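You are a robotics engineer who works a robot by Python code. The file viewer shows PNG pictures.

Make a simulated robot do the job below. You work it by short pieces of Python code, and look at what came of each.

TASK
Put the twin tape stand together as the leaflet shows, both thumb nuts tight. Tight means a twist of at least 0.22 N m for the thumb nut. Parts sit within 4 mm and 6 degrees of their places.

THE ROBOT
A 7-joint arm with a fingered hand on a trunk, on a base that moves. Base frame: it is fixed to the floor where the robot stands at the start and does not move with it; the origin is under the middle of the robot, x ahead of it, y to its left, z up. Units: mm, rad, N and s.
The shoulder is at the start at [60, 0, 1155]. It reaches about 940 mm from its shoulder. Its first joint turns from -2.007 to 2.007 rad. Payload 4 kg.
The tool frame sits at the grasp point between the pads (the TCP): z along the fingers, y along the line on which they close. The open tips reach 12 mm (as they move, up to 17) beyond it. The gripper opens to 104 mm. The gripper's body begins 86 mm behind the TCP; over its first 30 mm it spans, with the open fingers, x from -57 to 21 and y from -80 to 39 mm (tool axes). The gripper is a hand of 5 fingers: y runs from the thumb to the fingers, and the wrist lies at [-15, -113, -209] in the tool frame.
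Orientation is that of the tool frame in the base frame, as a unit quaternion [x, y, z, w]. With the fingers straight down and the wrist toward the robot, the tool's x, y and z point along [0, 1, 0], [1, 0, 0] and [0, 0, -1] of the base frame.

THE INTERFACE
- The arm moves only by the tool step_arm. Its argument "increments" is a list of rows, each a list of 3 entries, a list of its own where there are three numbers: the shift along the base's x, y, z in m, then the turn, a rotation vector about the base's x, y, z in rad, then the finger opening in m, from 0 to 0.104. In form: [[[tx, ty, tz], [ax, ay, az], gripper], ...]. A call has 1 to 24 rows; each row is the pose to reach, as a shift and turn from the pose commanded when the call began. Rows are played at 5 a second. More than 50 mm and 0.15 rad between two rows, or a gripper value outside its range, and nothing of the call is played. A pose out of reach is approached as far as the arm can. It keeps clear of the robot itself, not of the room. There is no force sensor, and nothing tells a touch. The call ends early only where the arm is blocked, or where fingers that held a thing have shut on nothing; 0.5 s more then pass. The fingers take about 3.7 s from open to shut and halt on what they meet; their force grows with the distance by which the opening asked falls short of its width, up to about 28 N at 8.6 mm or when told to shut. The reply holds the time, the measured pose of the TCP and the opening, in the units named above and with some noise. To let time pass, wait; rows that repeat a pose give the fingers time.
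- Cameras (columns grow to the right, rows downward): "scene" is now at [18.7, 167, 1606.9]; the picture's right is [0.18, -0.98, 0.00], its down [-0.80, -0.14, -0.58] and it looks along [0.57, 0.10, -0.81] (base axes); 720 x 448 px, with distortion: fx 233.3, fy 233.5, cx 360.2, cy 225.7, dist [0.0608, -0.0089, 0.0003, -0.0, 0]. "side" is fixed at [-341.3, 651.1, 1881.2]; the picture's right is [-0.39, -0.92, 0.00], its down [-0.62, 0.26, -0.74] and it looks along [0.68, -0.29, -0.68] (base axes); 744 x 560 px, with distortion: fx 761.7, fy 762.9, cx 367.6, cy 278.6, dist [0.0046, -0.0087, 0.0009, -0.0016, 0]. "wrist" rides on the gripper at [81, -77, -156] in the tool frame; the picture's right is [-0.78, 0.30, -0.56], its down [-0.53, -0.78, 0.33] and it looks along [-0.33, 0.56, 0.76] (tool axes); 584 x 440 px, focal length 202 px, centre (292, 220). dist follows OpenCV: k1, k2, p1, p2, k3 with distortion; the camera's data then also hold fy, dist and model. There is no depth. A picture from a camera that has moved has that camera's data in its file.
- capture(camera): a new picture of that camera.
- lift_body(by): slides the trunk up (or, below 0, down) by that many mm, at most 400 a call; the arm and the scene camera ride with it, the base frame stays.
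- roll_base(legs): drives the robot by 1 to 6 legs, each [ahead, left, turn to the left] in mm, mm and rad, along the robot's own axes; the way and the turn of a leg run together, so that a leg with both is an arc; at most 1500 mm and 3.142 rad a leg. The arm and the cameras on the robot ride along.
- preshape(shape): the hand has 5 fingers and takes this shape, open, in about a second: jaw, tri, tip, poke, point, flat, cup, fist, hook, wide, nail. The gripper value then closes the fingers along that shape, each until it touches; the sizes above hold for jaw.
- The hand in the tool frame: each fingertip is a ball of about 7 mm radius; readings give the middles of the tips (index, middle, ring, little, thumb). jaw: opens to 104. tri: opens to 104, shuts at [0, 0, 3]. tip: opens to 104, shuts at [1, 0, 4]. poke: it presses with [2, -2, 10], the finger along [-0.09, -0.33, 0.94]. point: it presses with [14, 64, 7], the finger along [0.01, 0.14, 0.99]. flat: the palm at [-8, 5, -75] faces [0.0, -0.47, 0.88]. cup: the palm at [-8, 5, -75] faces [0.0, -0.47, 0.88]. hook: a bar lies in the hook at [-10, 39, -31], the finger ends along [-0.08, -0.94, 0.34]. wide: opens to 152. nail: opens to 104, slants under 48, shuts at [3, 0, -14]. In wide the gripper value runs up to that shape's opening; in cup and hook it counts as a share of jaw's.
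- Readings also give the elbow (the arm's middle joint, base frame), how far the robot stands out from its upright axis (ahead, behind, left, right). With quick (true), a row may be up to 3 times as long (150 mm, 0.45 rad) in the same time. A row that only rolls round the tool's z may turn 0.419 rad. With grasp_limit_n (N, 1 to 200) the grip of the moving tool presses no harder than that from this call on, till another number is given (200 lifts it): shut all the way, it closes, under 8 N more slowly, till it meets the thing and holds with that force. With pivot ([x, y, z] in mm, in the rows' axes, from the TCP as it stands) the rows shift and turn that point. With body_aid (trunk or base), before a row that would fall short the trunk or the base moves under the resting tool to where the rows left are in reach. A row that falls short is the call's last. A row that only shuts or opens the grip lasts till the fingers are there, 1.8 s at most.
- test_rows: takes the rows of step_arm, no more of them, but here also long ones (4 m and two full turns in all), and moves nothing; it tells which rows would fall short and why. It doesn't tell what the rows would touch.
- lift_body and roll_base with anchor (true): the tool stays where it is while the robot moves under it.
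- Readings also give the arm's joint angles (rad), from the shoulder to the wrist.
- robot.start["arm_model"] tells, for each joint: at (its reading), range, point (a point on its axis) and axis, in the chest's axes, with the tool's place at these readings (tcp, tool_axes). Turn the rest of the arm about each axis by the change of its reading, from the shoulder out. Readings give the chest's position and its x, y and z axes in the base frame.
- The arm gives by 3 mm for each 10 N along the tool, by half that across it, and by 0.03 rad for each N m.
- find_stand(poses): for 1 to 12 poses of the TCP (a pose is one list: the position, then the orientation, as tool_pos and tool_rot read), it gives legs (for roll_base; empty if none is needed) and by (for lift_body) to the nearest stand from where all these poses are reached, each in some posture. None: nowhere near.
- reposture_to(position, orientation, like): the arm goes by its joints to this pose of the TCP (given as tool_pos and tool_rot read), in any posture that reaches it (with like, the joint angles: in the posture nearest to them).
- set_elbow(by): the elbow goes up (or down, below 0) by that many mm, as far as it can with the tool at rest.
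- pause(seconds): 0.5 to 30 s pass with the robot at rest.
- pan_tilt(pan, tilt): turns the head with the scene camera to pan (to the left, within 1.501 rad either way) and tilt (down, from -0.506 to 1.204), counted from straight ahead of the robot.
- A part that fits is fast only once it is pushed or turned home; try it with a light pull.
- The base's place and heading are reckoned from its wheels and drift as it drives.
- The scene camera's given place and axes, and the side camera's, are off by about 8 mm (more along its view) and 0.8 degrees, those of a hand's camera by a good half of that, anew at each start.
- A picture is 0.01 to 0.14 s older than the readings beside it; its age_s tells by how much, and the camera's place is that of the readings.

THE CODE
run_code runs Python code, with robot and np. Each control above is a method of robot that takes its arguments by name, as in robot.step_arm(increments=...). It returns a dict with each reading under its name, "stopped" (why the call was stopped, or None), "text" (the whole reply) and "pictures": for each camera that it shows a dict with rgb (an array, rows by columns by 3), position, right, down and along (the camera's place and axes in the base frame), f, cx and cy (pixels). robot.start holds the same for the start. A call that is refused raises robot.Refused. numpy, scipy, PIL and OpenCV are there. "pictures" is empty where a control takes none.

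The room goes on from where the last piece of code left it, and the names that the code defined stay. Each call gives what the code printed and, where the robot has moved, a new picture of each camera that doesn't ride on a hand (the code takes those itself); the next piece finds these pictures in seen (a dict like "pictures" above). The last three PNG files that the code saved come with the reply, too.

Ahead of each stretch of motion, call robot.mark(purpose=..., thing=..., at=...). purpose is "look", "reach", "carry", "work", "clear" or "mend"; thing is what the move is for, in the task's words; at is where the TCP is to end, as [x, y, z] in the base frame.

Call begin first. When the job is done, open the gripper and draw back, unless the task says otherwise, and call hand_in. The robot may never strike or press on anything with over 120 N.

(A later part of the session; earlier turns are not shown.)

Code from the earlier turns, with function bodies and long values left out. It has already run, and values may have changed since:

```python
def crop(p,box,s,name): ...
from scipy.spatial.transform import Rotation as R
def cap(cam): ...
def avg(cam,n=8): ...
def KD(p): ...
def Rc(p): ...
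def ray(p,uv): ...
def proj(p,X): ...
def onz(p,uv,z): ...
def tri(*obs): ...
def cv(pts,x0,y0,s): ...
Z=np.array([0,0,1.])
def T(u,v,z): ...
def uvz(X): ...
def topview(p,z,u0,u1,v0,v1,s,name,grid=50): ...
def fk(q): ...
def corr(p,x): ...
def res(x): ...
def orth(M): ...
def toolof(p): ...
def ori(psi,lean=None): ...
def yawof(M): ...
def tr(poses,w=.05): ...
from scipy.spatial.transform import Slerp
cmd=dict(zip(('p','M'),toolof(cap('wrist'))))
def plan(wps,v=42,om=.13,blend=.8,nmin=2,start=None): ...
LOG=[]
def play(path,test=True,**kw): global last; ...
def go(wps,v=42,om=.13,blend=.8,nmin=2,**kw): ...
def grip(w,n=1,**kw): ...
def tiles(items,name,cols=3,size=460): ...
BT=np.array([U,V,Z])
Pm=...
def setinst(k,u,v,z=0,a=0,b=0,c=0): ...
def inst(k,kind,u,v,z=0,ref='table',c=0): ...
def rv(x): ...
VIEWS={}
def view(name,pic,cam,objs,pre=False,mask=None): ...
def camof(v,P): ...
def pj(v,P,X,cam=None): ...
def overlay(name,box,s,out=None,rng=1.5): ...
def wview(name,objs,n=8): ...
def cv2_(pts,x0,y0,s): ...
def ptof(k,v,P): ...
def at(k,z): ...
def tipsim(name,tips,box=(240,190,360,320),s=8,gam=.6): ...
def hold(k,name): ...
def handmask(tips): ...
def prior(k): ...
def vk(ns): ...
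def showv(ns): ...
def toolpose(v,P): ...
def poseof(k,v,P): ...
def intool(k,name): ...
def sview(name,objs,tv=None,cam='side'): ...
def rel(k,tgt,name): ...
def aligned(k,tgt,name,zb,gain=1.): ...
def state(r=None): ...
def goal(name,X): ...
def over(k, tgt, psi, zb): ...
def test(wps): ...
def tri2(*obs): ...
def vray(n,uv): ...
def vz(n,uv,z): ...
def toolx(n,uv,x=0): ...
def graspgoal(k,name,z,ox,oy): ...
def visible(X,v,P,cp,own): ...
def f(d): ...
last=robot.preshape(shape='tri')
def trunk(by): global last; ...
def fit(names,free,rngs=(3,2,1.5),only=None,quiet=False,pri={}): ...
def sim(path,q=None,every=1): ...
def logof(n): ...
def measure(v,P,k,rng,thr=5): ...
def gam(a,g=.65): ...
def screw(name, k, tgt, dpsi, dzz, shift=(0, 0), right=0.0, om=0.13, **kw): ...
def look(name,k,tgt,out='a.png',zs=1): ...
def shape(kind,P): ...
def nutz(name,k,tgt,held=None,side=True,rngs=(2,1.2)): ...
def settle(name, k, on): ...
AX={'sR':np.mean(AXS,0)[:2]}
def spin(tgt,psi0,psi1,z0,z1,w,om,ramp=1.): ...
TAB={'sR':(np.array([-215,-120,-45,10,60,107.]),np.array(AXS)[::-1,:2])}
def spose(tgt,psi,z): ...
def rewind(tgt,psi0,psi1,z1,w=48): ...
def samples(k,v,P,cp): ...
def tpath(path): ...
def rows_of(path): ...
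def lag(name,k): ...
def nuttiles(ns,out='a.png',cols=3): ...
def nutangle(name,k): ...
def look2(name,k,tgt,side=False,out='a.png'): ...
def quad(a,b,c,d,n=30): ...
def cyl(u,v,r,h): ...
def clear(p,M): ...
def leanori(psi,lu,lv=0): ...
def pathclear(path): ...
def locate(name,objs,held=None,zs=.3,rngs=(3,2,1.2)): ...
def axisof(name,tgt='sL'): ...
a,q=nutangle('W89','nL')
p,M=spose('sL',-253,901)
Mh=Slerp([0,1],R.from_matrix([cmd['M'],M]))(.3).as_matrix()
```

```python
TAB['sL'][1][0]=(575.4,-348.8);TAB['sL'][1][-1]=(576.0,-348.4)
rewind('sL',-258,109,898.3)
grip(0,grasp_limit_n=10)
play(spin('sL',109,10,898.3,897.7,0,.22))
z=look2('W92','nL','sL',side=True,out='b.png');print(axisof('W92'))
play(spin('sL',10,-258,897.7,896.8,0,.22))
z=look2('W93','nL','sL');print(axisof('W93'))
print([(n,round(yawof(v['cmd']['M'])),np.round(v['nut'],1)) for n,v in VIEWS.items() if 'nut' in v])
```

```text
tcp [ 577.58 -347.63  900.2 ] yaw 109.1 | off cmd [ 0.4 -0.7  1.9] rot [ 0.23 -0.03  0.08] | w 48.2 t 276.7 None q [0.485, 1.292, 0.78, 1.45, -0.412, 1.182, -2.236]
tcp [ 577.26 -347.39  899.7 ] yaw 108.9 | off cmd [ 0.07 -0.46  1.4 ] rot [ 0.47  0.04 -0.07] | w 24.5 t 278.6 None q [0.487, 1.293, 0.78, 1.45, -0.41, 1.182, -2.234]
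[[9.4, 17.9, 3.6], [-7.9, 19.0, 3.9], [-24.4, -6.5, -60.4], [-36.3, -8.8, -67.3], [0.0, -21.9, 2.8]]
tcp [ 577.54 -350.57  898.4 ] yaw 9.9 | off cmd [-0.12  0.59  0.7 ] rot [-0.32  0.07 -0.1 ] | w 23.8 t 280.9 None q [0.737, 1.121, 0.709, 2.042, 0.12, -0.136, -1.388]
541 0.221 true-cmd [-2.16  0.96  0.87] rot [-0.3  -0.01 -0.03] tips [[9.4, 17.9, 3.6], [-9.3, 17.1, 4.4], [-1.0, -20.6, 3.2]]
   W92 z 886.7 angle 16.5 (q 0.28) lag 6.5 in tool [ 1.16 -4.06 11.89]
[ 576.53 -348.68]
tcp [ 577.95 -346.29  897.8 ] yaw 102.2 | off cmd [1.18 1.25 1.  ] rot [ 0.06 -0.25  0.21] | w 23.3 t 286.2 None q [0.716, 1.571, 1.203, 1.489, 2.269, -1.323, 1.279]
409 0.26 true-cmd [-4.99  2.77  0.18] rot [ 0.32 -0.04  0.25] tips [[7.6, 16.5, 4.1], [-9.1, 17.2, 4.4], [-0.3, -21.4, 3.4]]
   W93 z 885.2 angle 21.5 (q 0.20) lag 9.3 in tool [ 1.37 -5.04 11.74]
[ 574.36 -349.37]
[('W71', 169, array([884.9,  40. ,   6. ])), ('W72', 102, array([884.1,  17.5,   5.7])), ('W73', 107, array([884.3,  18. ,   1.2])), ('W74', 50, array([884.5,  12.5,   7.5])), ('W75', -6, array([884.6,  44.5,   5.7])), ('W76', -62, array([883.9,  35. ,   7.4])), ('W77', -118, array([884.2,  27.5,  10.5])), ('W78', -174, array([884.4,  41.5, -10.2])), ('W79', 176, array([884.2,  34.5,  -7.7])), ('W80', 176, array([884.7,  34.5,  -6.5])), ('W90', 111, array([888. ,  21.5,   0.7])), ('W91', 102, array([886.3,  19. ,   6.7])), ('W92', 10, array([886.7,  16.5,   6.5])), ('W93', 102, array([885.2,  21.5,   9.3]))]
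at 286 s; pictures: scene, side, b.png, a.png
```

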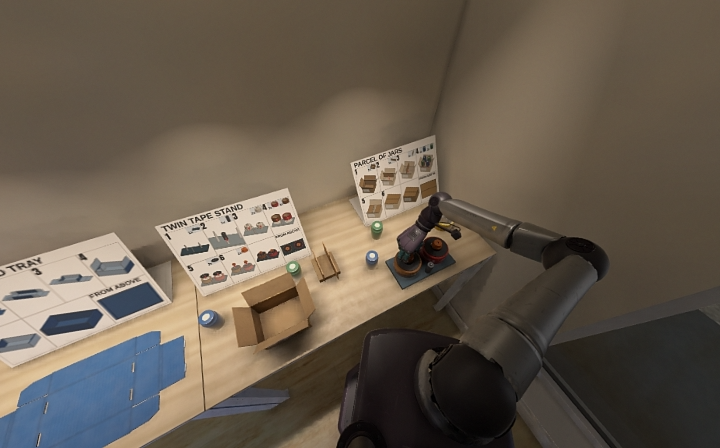

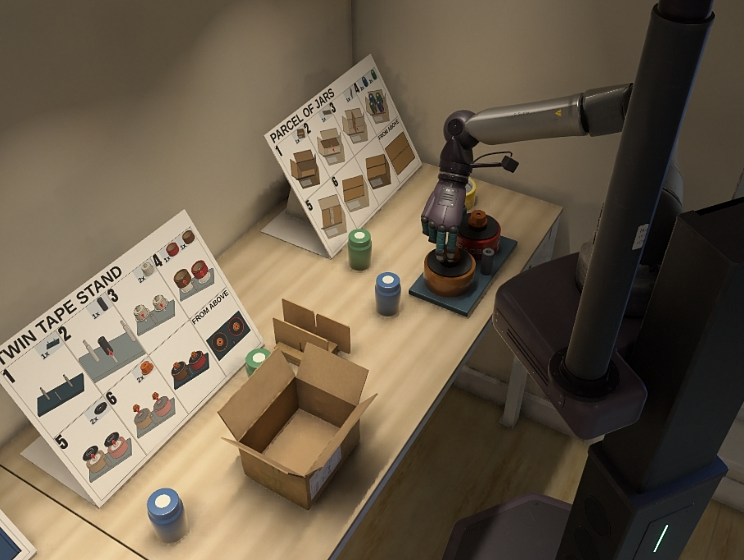

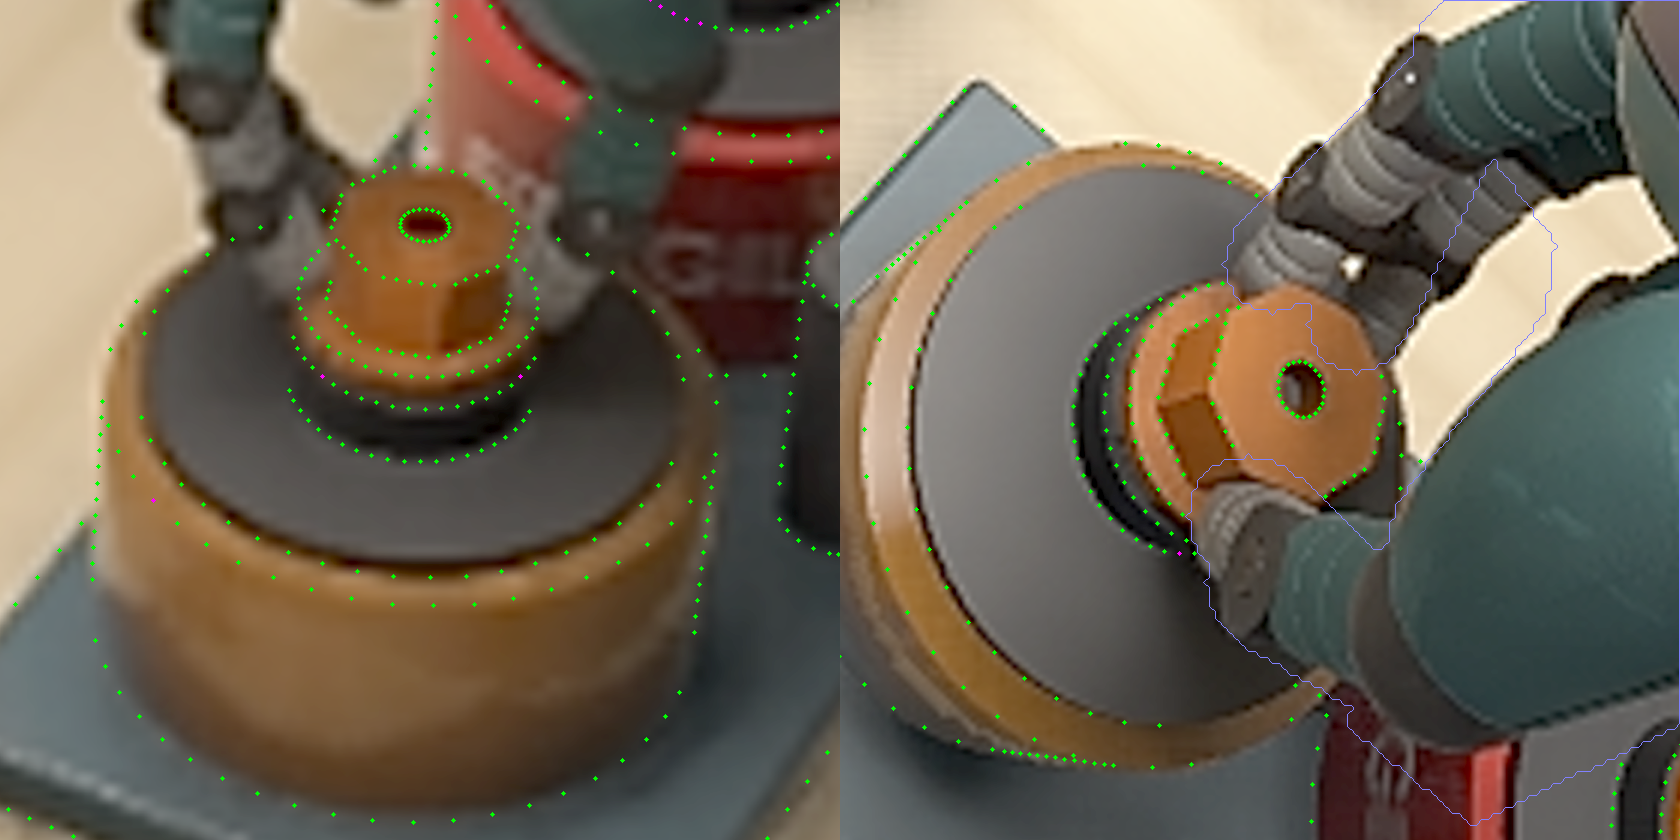

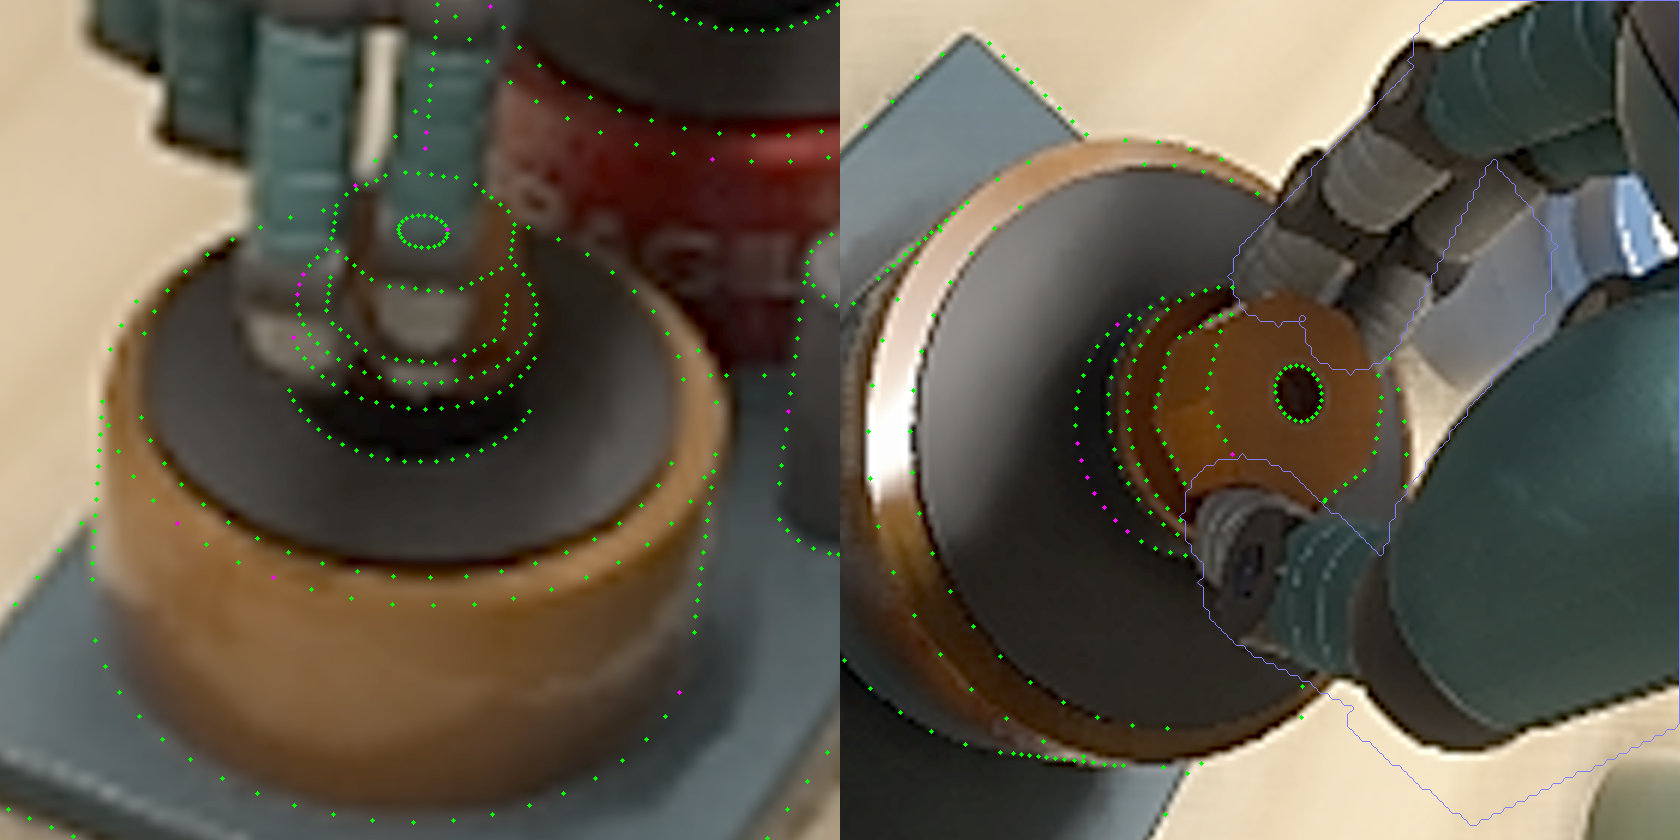

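```python
for c,r in LOG[-16:]: print(round(yawof(c['M'])),c['w'],'elbow uvz',uvz(np.array(r['elbow'])).round(),r['chest position'],r['chest axes'][0],r['chest axes'][2],r['robot x, y, heading'])
print([ (n,np.round([Pm[k] for k in vk([n])],4)) for n in ('S84','S89','S90','S91','S92','S93')] if True else '')
```

```text
94 0 elbow uvz [ 559.  -86. 1242.] [205.6, 3.0, 1240.1] [1.0, -0.0018, -0.0012] [0.0013, 0.0026, 1.0] [202.7, 3.7, -0.007]
108 0.0 elbow uvz [ 409. -404. 1386.] [205.7, 0.8, 1239.0] [1.0, -0.0018, -0.0019] [0.0019, 0.0005, 1.0] [202.6, 3.7, -0.007]
108 0.0 elbow uvz [ 410. -408. 1382.] [205.7, 0.8, 1239.0] [1.0, -0.0018, -0.002] [0.002, 0.0005, 1.0] [202.7, 3.7, -0.007]
108 0 elbow uvz [ 413. -409. 1372.] [205.7, 0.7, 1239.0] [1.0, -0.0018, -0.002] [0.002, 0.0004, 1.0] [202.7, 3.7, -0.007]
0 0 elbow uvz [ 228. -486. 1352.] [206.6, 0.3, 1238.8] [1.0, -0.0018, -0.0012] [0.0012, -0.0003, 1.0] [202.7, 3.7, -0.007]
-125 0 elbow uvz [ 372. -468. 1216.] [205.6, 0.9, 1238.6] [1.0, -0.0017, -0.0014] [0.0014, 0.0006, 1.0] [202.7, 3.7, -0.007]
107 0 elbow uvz [ 321. -492. 1242.] [206.5, 0.2, 1241.0] [1.0, -0.0017, -0.0018] [0.0018, 0.0001, 1.0] [202.6, 3.7, -0.007]
107 48 elbow uvz [ 301. -495. 1238.] [206.5, 0.1, 1241.0] [1.0, -0.0018, -0.0018] [0.0018, 0.0, 1.0] [202.7, 3.7, -0.007]
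111 48 elbow uvz [ 363. -458. 1339.] [206.4, 1.3, 1239.1] [1.0, -0.0018, -0.002] [0.002, 0.0004, 1.0] [202.6, 3.7, -0.007]
111 0 elbow uvz [ 360. -456. 1337.] [206.3, 1.3, 1239.1] [1.0, -0.0017, -0.0019] [0.0019, 0.0004, 1.0] [202.7, 3.7, -0.007]
10 0 elbow uvz [ 276. -466. 1393.] [206.0, -0.3, 1239.5] [1.0, -0.0018, -0.0017] [0.0017, 0.0, 1.0] [202.7, 3.7, -0.007]
102 0 elbow uvz [ 293. -495. 1238.] [206.7, 0.7, 1242.0] [1.0, -0.0018, -0.0022] [0.0022, 0.0002, 1.0] [202.7, 3.7, -0.007]
109 48 elbow uvz [ 360. -459. 1334.] [206.4, 1.7, 1238.9] [1.0, -0.0018, -0.0019] [0.0019, 0.0003, 1.0] [202.6, 3.7, -0.007]
109 0 elbow uvz [ 360. -459. 1334.] [206.3, 1.7, 1238.9] [1.0, -0.0018, -0.0019] [0.0019, 0.0002, 1.0] [202.6, 3.7, -0.007]
10 0 elbow uvz [ 277. -463. 1391.] [206.0, 1.3, 1238.9] [1.0, -0.0018, -0.0016] [0.0016, -0.0001, 1.0] [202.6, 3.7, -0.007]
102 0 elbow uvz [ 291. -498. 1235.] [206.6, 1.8, 1235.0] [1.0, -0.0018, -0.0024] [0.0024, 0.0004, 1.0] [202.7, 3.7, -0.007]
[('S84', array([0., 0., 0., 0., 0., 0.])), ('S89', array([0., 0., 0., 0., 0., 0.])), ('S90', array([0., 0., 0., 0., 0., 0.])), ('S91', array([0., 0., 0., 0., 0., 0.])), ('S92', array([0., 0., 0., 0., 0., 0.])), ('S93', array([0., 0., 0., 0., 0., 0.]))]
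at 286 s; pictures: none, as the robot has not moved
```

```python
TAB['sL'][1][0]=(575.0,-349.0);TAB['sL'][1][4]=(576.4,-349.4)
def seated(n):
    l=VIEWS[n]['nut'][2];return l>13 or l<-3 or last['fingertips'][4][0]<-4
rewind('sL',-258,111,897.0)
grip(0,grasp_limit_n=12)
vn=94
for a,b,z0,z1 in ((111,0,897.0,896.5),(0,-125,896.5,896.1),(-125,-258,896.1,895.6)):
    play(spin('sL',a,b,z0,z1,0,.22));n='W%d'%vn;vn+=1
    z=look2(n,'nL','sL');print(axisof(n));psi_now=b
    if seated(n): print('seated');break
```

```text
tcp [ 577.03 -344.5   898.4 ] yaw 111.0 | off cmd [-0.11  2.4   1.4 ] rot [-0.02 -0.11  0.03] | w 48.1 t 293.0 None q [0.463, 1.272, 0.756, 1.452, -0.391, 1.189, -2.269]
tcp [ 577.02 -344.    898.6 ] yaw 111.0 | off cmd [-0.11  2.9   1.6 ] rot [ 0.11 -0.02  0.03] | w 25.1 t 295.1 None q [0.464, 1.272, 0.757, 1.45, -0.391, 1.19, -2.269]
[[9.3, 16.8, 3.4], [-9.3, 16.8, 4.0], [-23.5, -7.1, -60.9], [-35.7, -8.6, -67.3], [1.2, -22.8, 3.1]]
tcp [ 577.78 -352.61  898.3 ] yaw 0.1 | off cmd [ 0.38 -1.61  1.8 ] rot [-0.51 -0.26  0.05] | w 23.1 t 297.6 None q [0.73, 1.115, 0.724, 2.098, 0.236, -0.302, -1.347]
450 0.22 true-cmd [-0.95 -0.18  0.72] rot [-0.54 -0.24 -0.  ] tips [[8.5, 15.7, 4.0], [-10.1, 15.3, 4.2], [-1.6, -22.5, 3.0]]
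   W94 z 885.9 angle 5.5 (q 0.28) lag 5.5 in tool [ 1.74 -5.37 11.25]
[ 575.61 -348.08]
tcp [ 571.64 -350.84  897.  ] yaw -124.6 | off cmd [-2.17  0.26  0.9 ] rot [-0.01  0.57  0.4 ] | w 23.1 t 300.3 None q [0.361, 1.412, 1.037, 1.782, 1.489, -1.658, -0.208]
525 0.228 true-cmd [-6.43 -2.24  0.77] rot [0.1  0.63 0.24] tips [[8.0, 17.1, 3.7], [-10.1, 15.3, 4.2], [0.4, -21.8, 3.3]]
   W95 z 885.5 angle 14.5 (q 0.25) lag 4.3 in tool [ 1.72 -5.21 11.38]
[ 576.97 -350.79]
tcp [ 579.07 -344.75  897.7 ] yaw 102.5 | off cmd [2.69 2.97 2.1 ] rot [0.   0.   0.47] | w 23.9 t 303.1 None q [0.702, 1.548, 1.171, 1.485, 2.302, -1.306, 1.26]
400 0.256 true-cmd [-4.46  3.61 -0.  ] rot [0.24 0.25 0.38] tips [[8.3, 16.1, 2.5], [-9.1, 15.7, 4.5], [-1.0, -23.6, 3.5]]
   W96 z 883.8 angle 19.5 (q 0.23) lag 7.1 in tool [ 1.54 -5.6  11.75]
[ 573.82 -350.21]
at 303 s; pictures: scene, side, a.png
```

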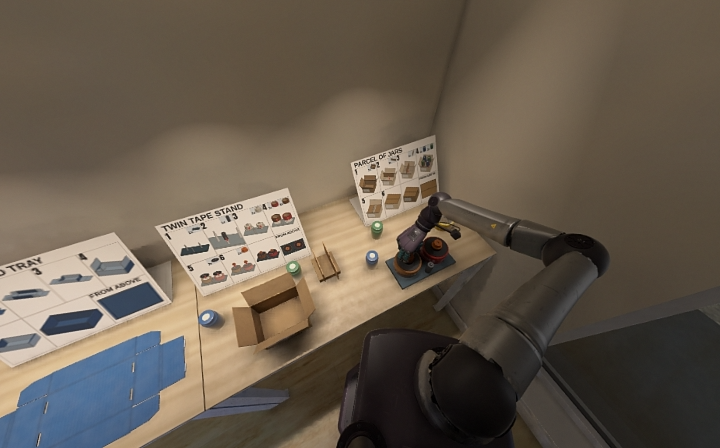

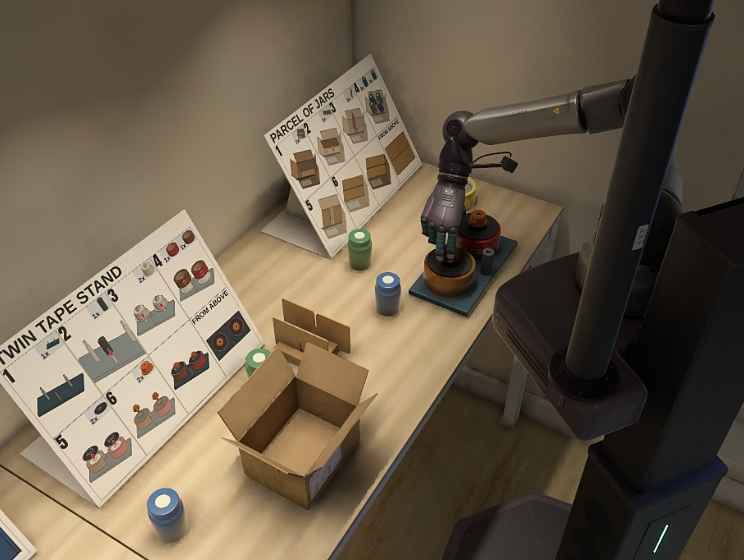

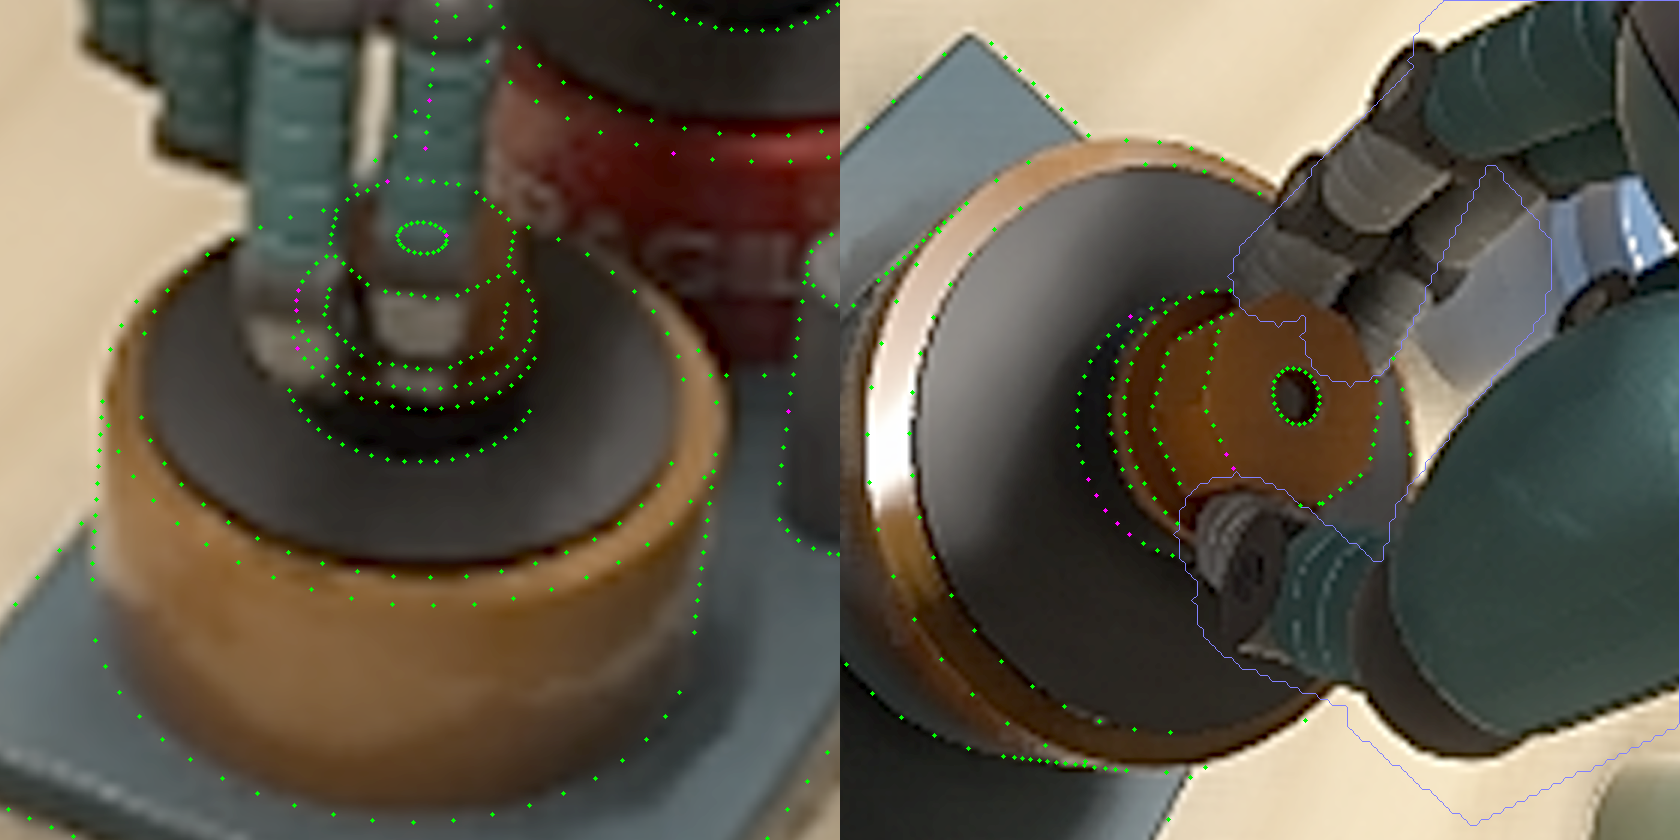

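```python
TAB['sL'][1][0]=(576.0,-348.0);TAB['sL'][1][4]=(576.5,-350.2);TAB['sL'][1][2]=(575.2,-351.3);TAB['sL'][1][-1]=(576.0,-348.2)
rewind('sL',-258,109.5,895.9)
grip(0,grasp_limit_n=14)
psi_now=109.5;zc=895.9
for i in range(6):
    play(spin('sL',psi_now,psi_now-56,zc,zc-.2,0,.2));psi_now-=56;zc-=.2;n='W%d'%vn;vn+=1
    z=look2(n,'nL','sL')
    if seated(n): print('seated');break
```

```text
tcp [ 576.03 -346.37  898.  ] yaw 109.7 | off cmd [-1.15  0.35  2.1 ] rot [ 0.34 -0.05  0.25] | w 47.8 t 309.2 None q [0.487, 1.286, 0.784, 1.456, -0.414, 1.189, -2.241]
tcp [ 578.24 -345.38  898.  ] yaw 109.6 | off cmd [1.06 1.34 2.1 ] rot [-0.02 -0.11  0.09] | w 22.5 t 311.2 None q [0.485, 1.285, 0.782, 1.459, -0.414, 1.18, -2.236]
[[8.4, 16.5, 4.4], [-9.7, 16.0, 5.0], [-25.2, -7.3, -63.3], [-36.4, -7.9, -67.6], [-0.8, -23.5, 2.6]]
tcp [ 579.05 -349.69  897.5 ] yaw 53.7 | off cmd [ 0.76 -0.59  1.8 ] rot [-0.07 -0.09  0.19] | w 20.8 t 313.1 None q [0.705, 1.183, 0.747, 1.768, -0.134, 0.531, -1.742]
442 0.267 true-cmd [-3.54  3.26  0.96] rot [-0.04  0.1   0.09] tips [[8.4, 16.5, 4.4], [-8.3, 17.2, 5.0], [-4.5, -22.0, 2.9]]
   W97 z 884.7 angle 25.0 (q 0.20) lag 16.4 in tool [ 0.52 -5.17 12.  ]
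seated
at 313 s; pictures: scene, side, a.png
```

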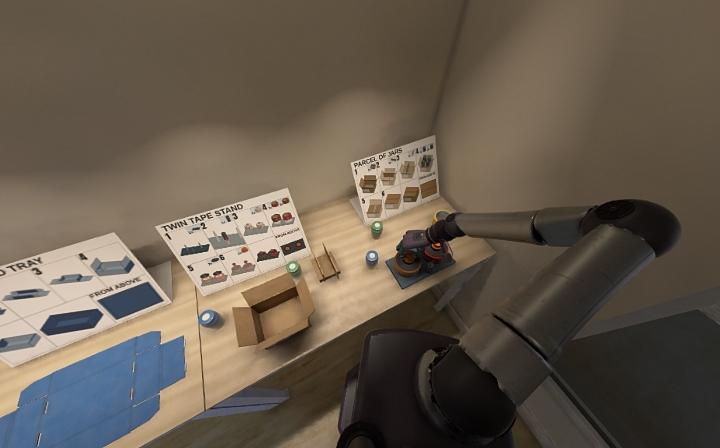

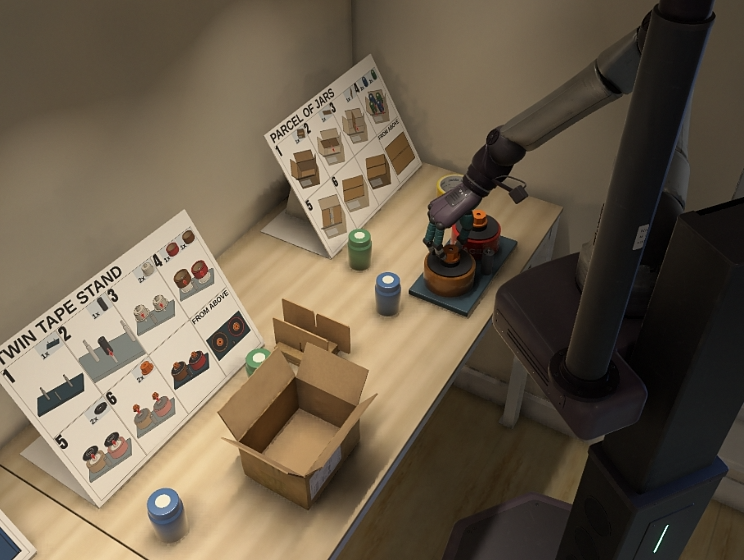

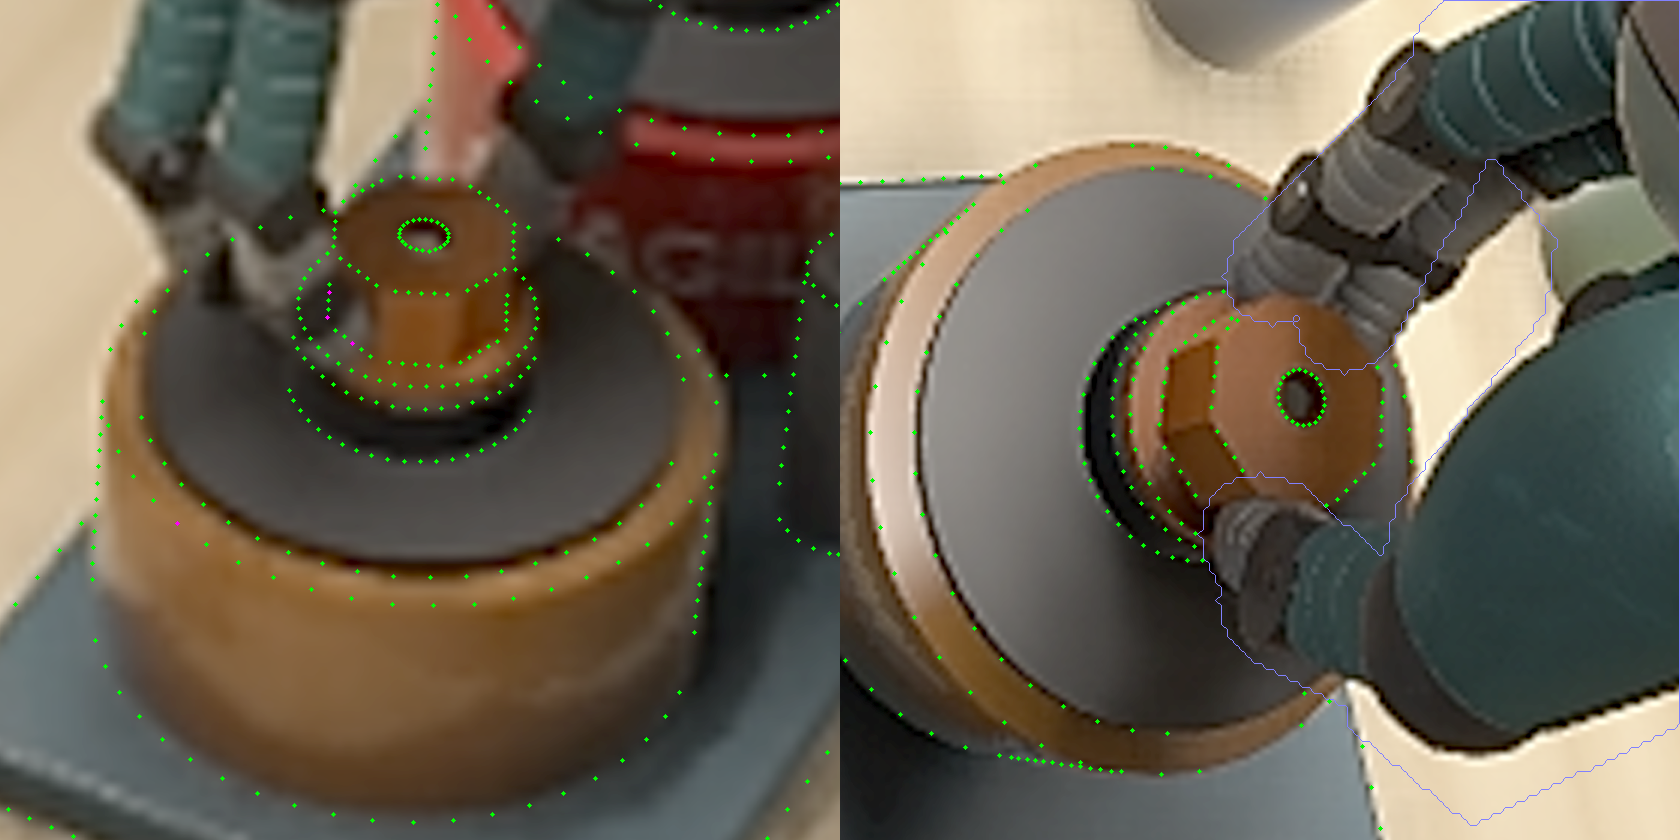

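```python
play(spin('sL',psi_now,psi_now-22,zc,zc-.05,0,.08),grasp_limit_n=20);psi_now-=22;zc-=.05;n='W%d'%vn;vn+=1
z=look2(n,'nL','sL')
for n_ in ['W%d'%i for i in range(74,81)]+['W94','W97',n]:
    v=VIEWS[n_];tM=toolpose(v,Pm)[1];print(n_,round(yawof(v['cmd']['M'])),np.degrees(R.from_matrix(tM@(BT@v['cmd']['M']).T).as_rotvec()),np.round(v['nut'],1),v['read']['fingertips'][4])
```

```text
tcp [ 578.69 -352.9   896.7 ] yaw 31.8 | off cmd [ 0.55 -2.59  1.05] rot [ 0.06 -0.41  0.29] | w 19.3 t 314.9 None q [0.757, 1.148, 0.735, 1.913, -0.017, 0.209, -1.573]
548 0.244 true-cmd [-2.07  1.2   0.91] rot [ 0.05 -0.45  0.23] tips [[10.2, 16.6, 4.3], [-9.3, 15.9, 3.4], [-2.0, -19.7, 2.0]]
   W98 z 884.7 angle 5.0 (q 0.28) lag 18.3 in tool [ 2.14 -4.56 11.83]
W74 50 [ 0.44 -0.13 -0.01] [884.5  12.5   7.5] [-1.6, -21.1, 1.2]
W75 -6 [ 0.04 -0.53 -0.2 ] [884.6  44.5   5.7] [0.5, -22.3, 2.8]
W76 -62 [-0.2   0.27 -0.38] [883.9  35.    7.4] [-1.0, -21.6, 3.3]
W77 -118 [-0.12  0.37 -0.04] [884.2  27.5  10.5] [-1.3, -22.2, 1.8]
W78 -174 [-0.26  0.89  0.7 ] [884.4  41.5 -10.2] [-6.7, -19.8, 2.4]
W79 176 [0.43 1.02 1.21] [884.2  34.5  -7.7] [-7.1, -18.2, 1.9]
W80 176 [0.49 0.34 0.03] [884.7  34.5  -6.5] [-0.8, -32.2, 2.9]
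W94 0 [-0.54 -0.24 -0.  ] [885.9   5.5   5.5] [-1.6, -22.5, 3.0]
W97 53 [-0.04  0.1   0.09] [884.7  25.   16.4] [-4.5, -22.0, 2.9]
W98 32 [ 0.05 -0.45  0.23] [884.7   5.   18.3] [-2.0, -19.7, 2.0]
at 315 s; pictures: scene, side, a.png
```

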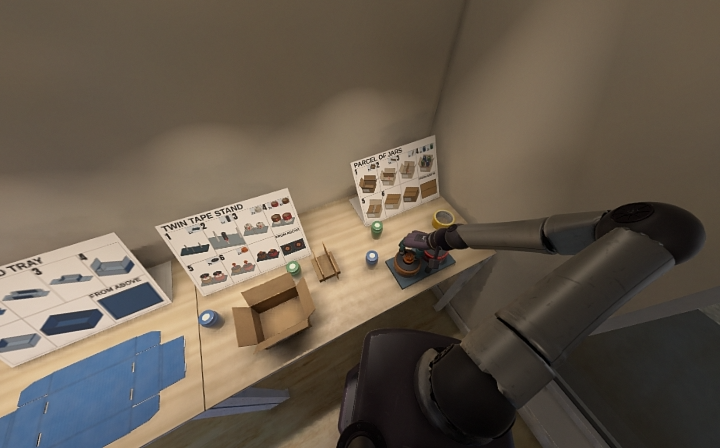

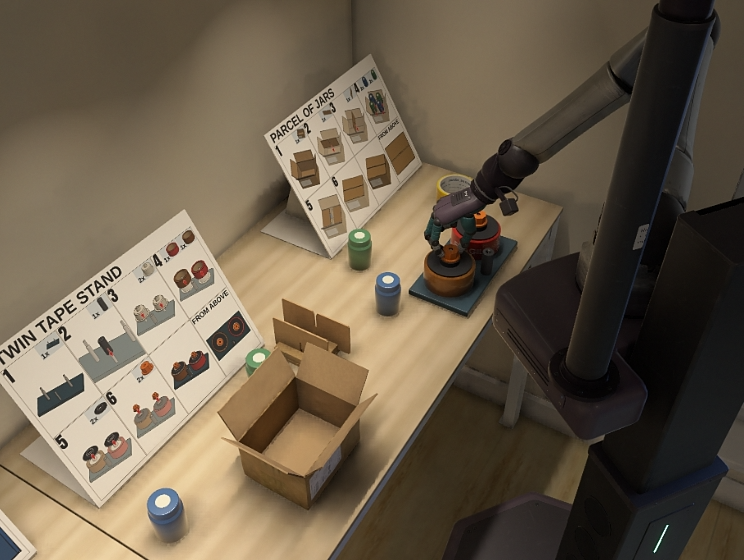

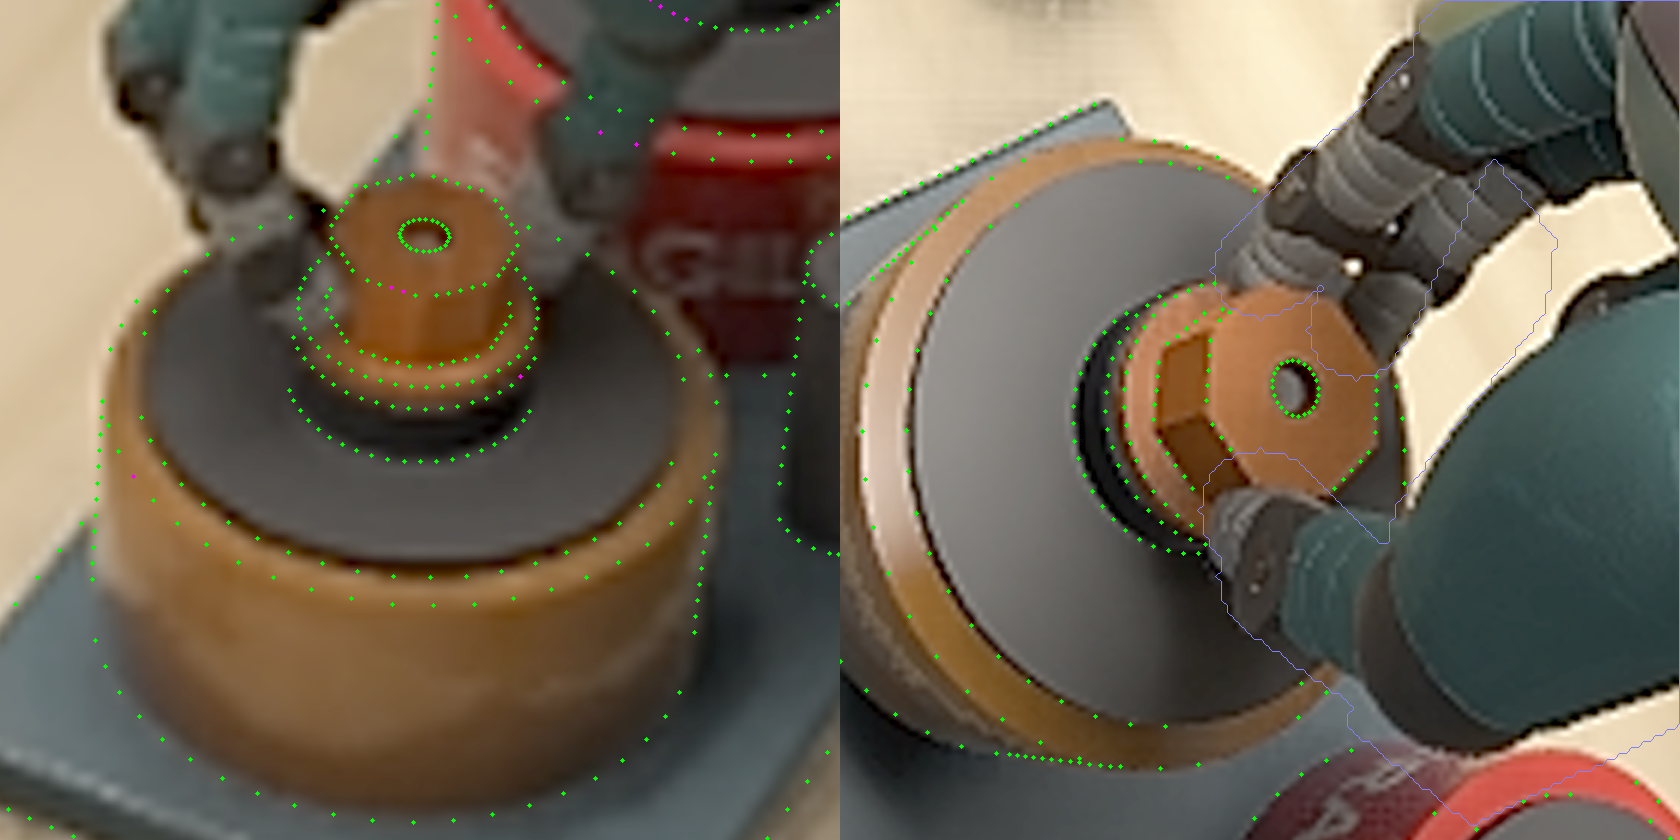

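```python
def defl(n_):
    v=VIEWS[n_];tM=toolpose(v,Pm)[1];return np.degrees(R.from_matrix(tM@(BT@v['cmd']['M']).T).as_rotvec())[2]
play(spin('sL',psi_now,psi_now-25,zc,zc-.08,0,.09));psi_now-=25;zc-=.08;n='W%d'%vn;vn+=1
z=look2(n,'nL','sL');print(defl(n))
```

```text
tcp [ 578.4 -354.3  897.3] yaw 7.1 | off cmd [ 0.74 -2.78  1.73] rot [-0.22 -0.53  0.63] | w 19.4 t 316.7 None q [0.745, 1.119, 0.717, 2.058, 0.14, -0.18, -1.367]
527 0.211 true-cmd [-0.68 -0.5   0.68] rot [-0.24 -0.49  0.46] tips [[10.2, 16.6, 4.3], [-7.7, 16.4, 3.8], [-2.4, -21.2, 2.7]]
   W99 z 884.8 angle 32.5 (q 0.31) lag -19.5 in tool [ 3.11 -5.55 11.41]
0.4648049557641004
at 317 s; pictures: scene, side, a.png
```

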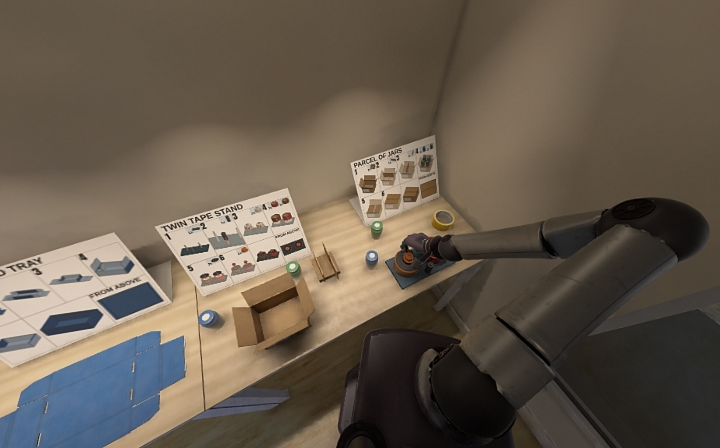

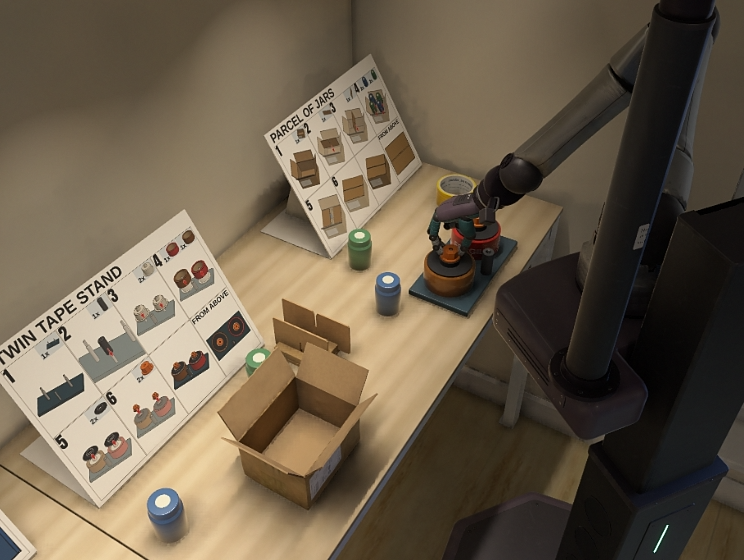

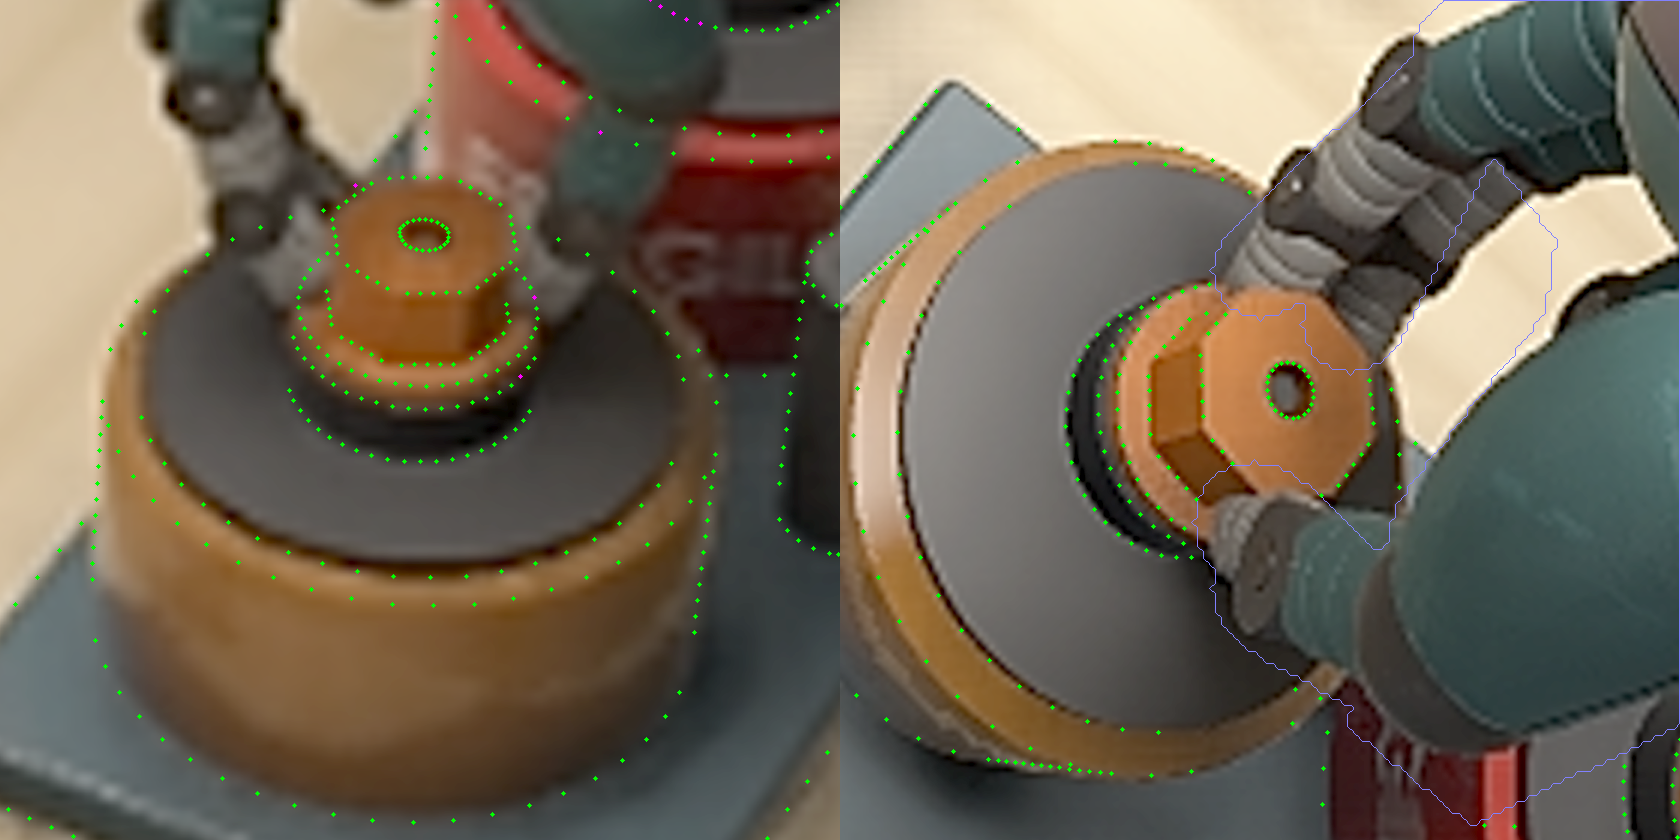

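```python
play(spin('sL',psi_now,psi_now-20,zc,zc-.04,0,.08));psi_now-=20;zc-=.04;n='W%d'%vn;vn+=1
z=look2(n,'nL','sL');print(defl(n))
```

```text
tcp [ 574.43 -360.07  896.9 ] yaw -13.4 | off cmd [-2.67 -7.96  1.37] rot [-0.58 -0.09  0.14] | w 15.9 t 318.5 None q [0.696, 1.117, 0.724, 2.143, 0.33, -0.503, -1.218]
275 0.311 true-cmd [-2.35 -0.64 -0.45] rot [-0.7  -0.15 -0.2 ] tips [[8.0, 16.4, 3.7], [-9.9, 5.9, -0.1], [-1.8, -17.4, 1.6]]
   W100 z 885.0 angle 36.5 (q 0.08) lag 5.2 in tool [ 2.33 -4.44 10.03]
-0.19913484426939076
at 318 s; pictures: scene, side, a.png
```

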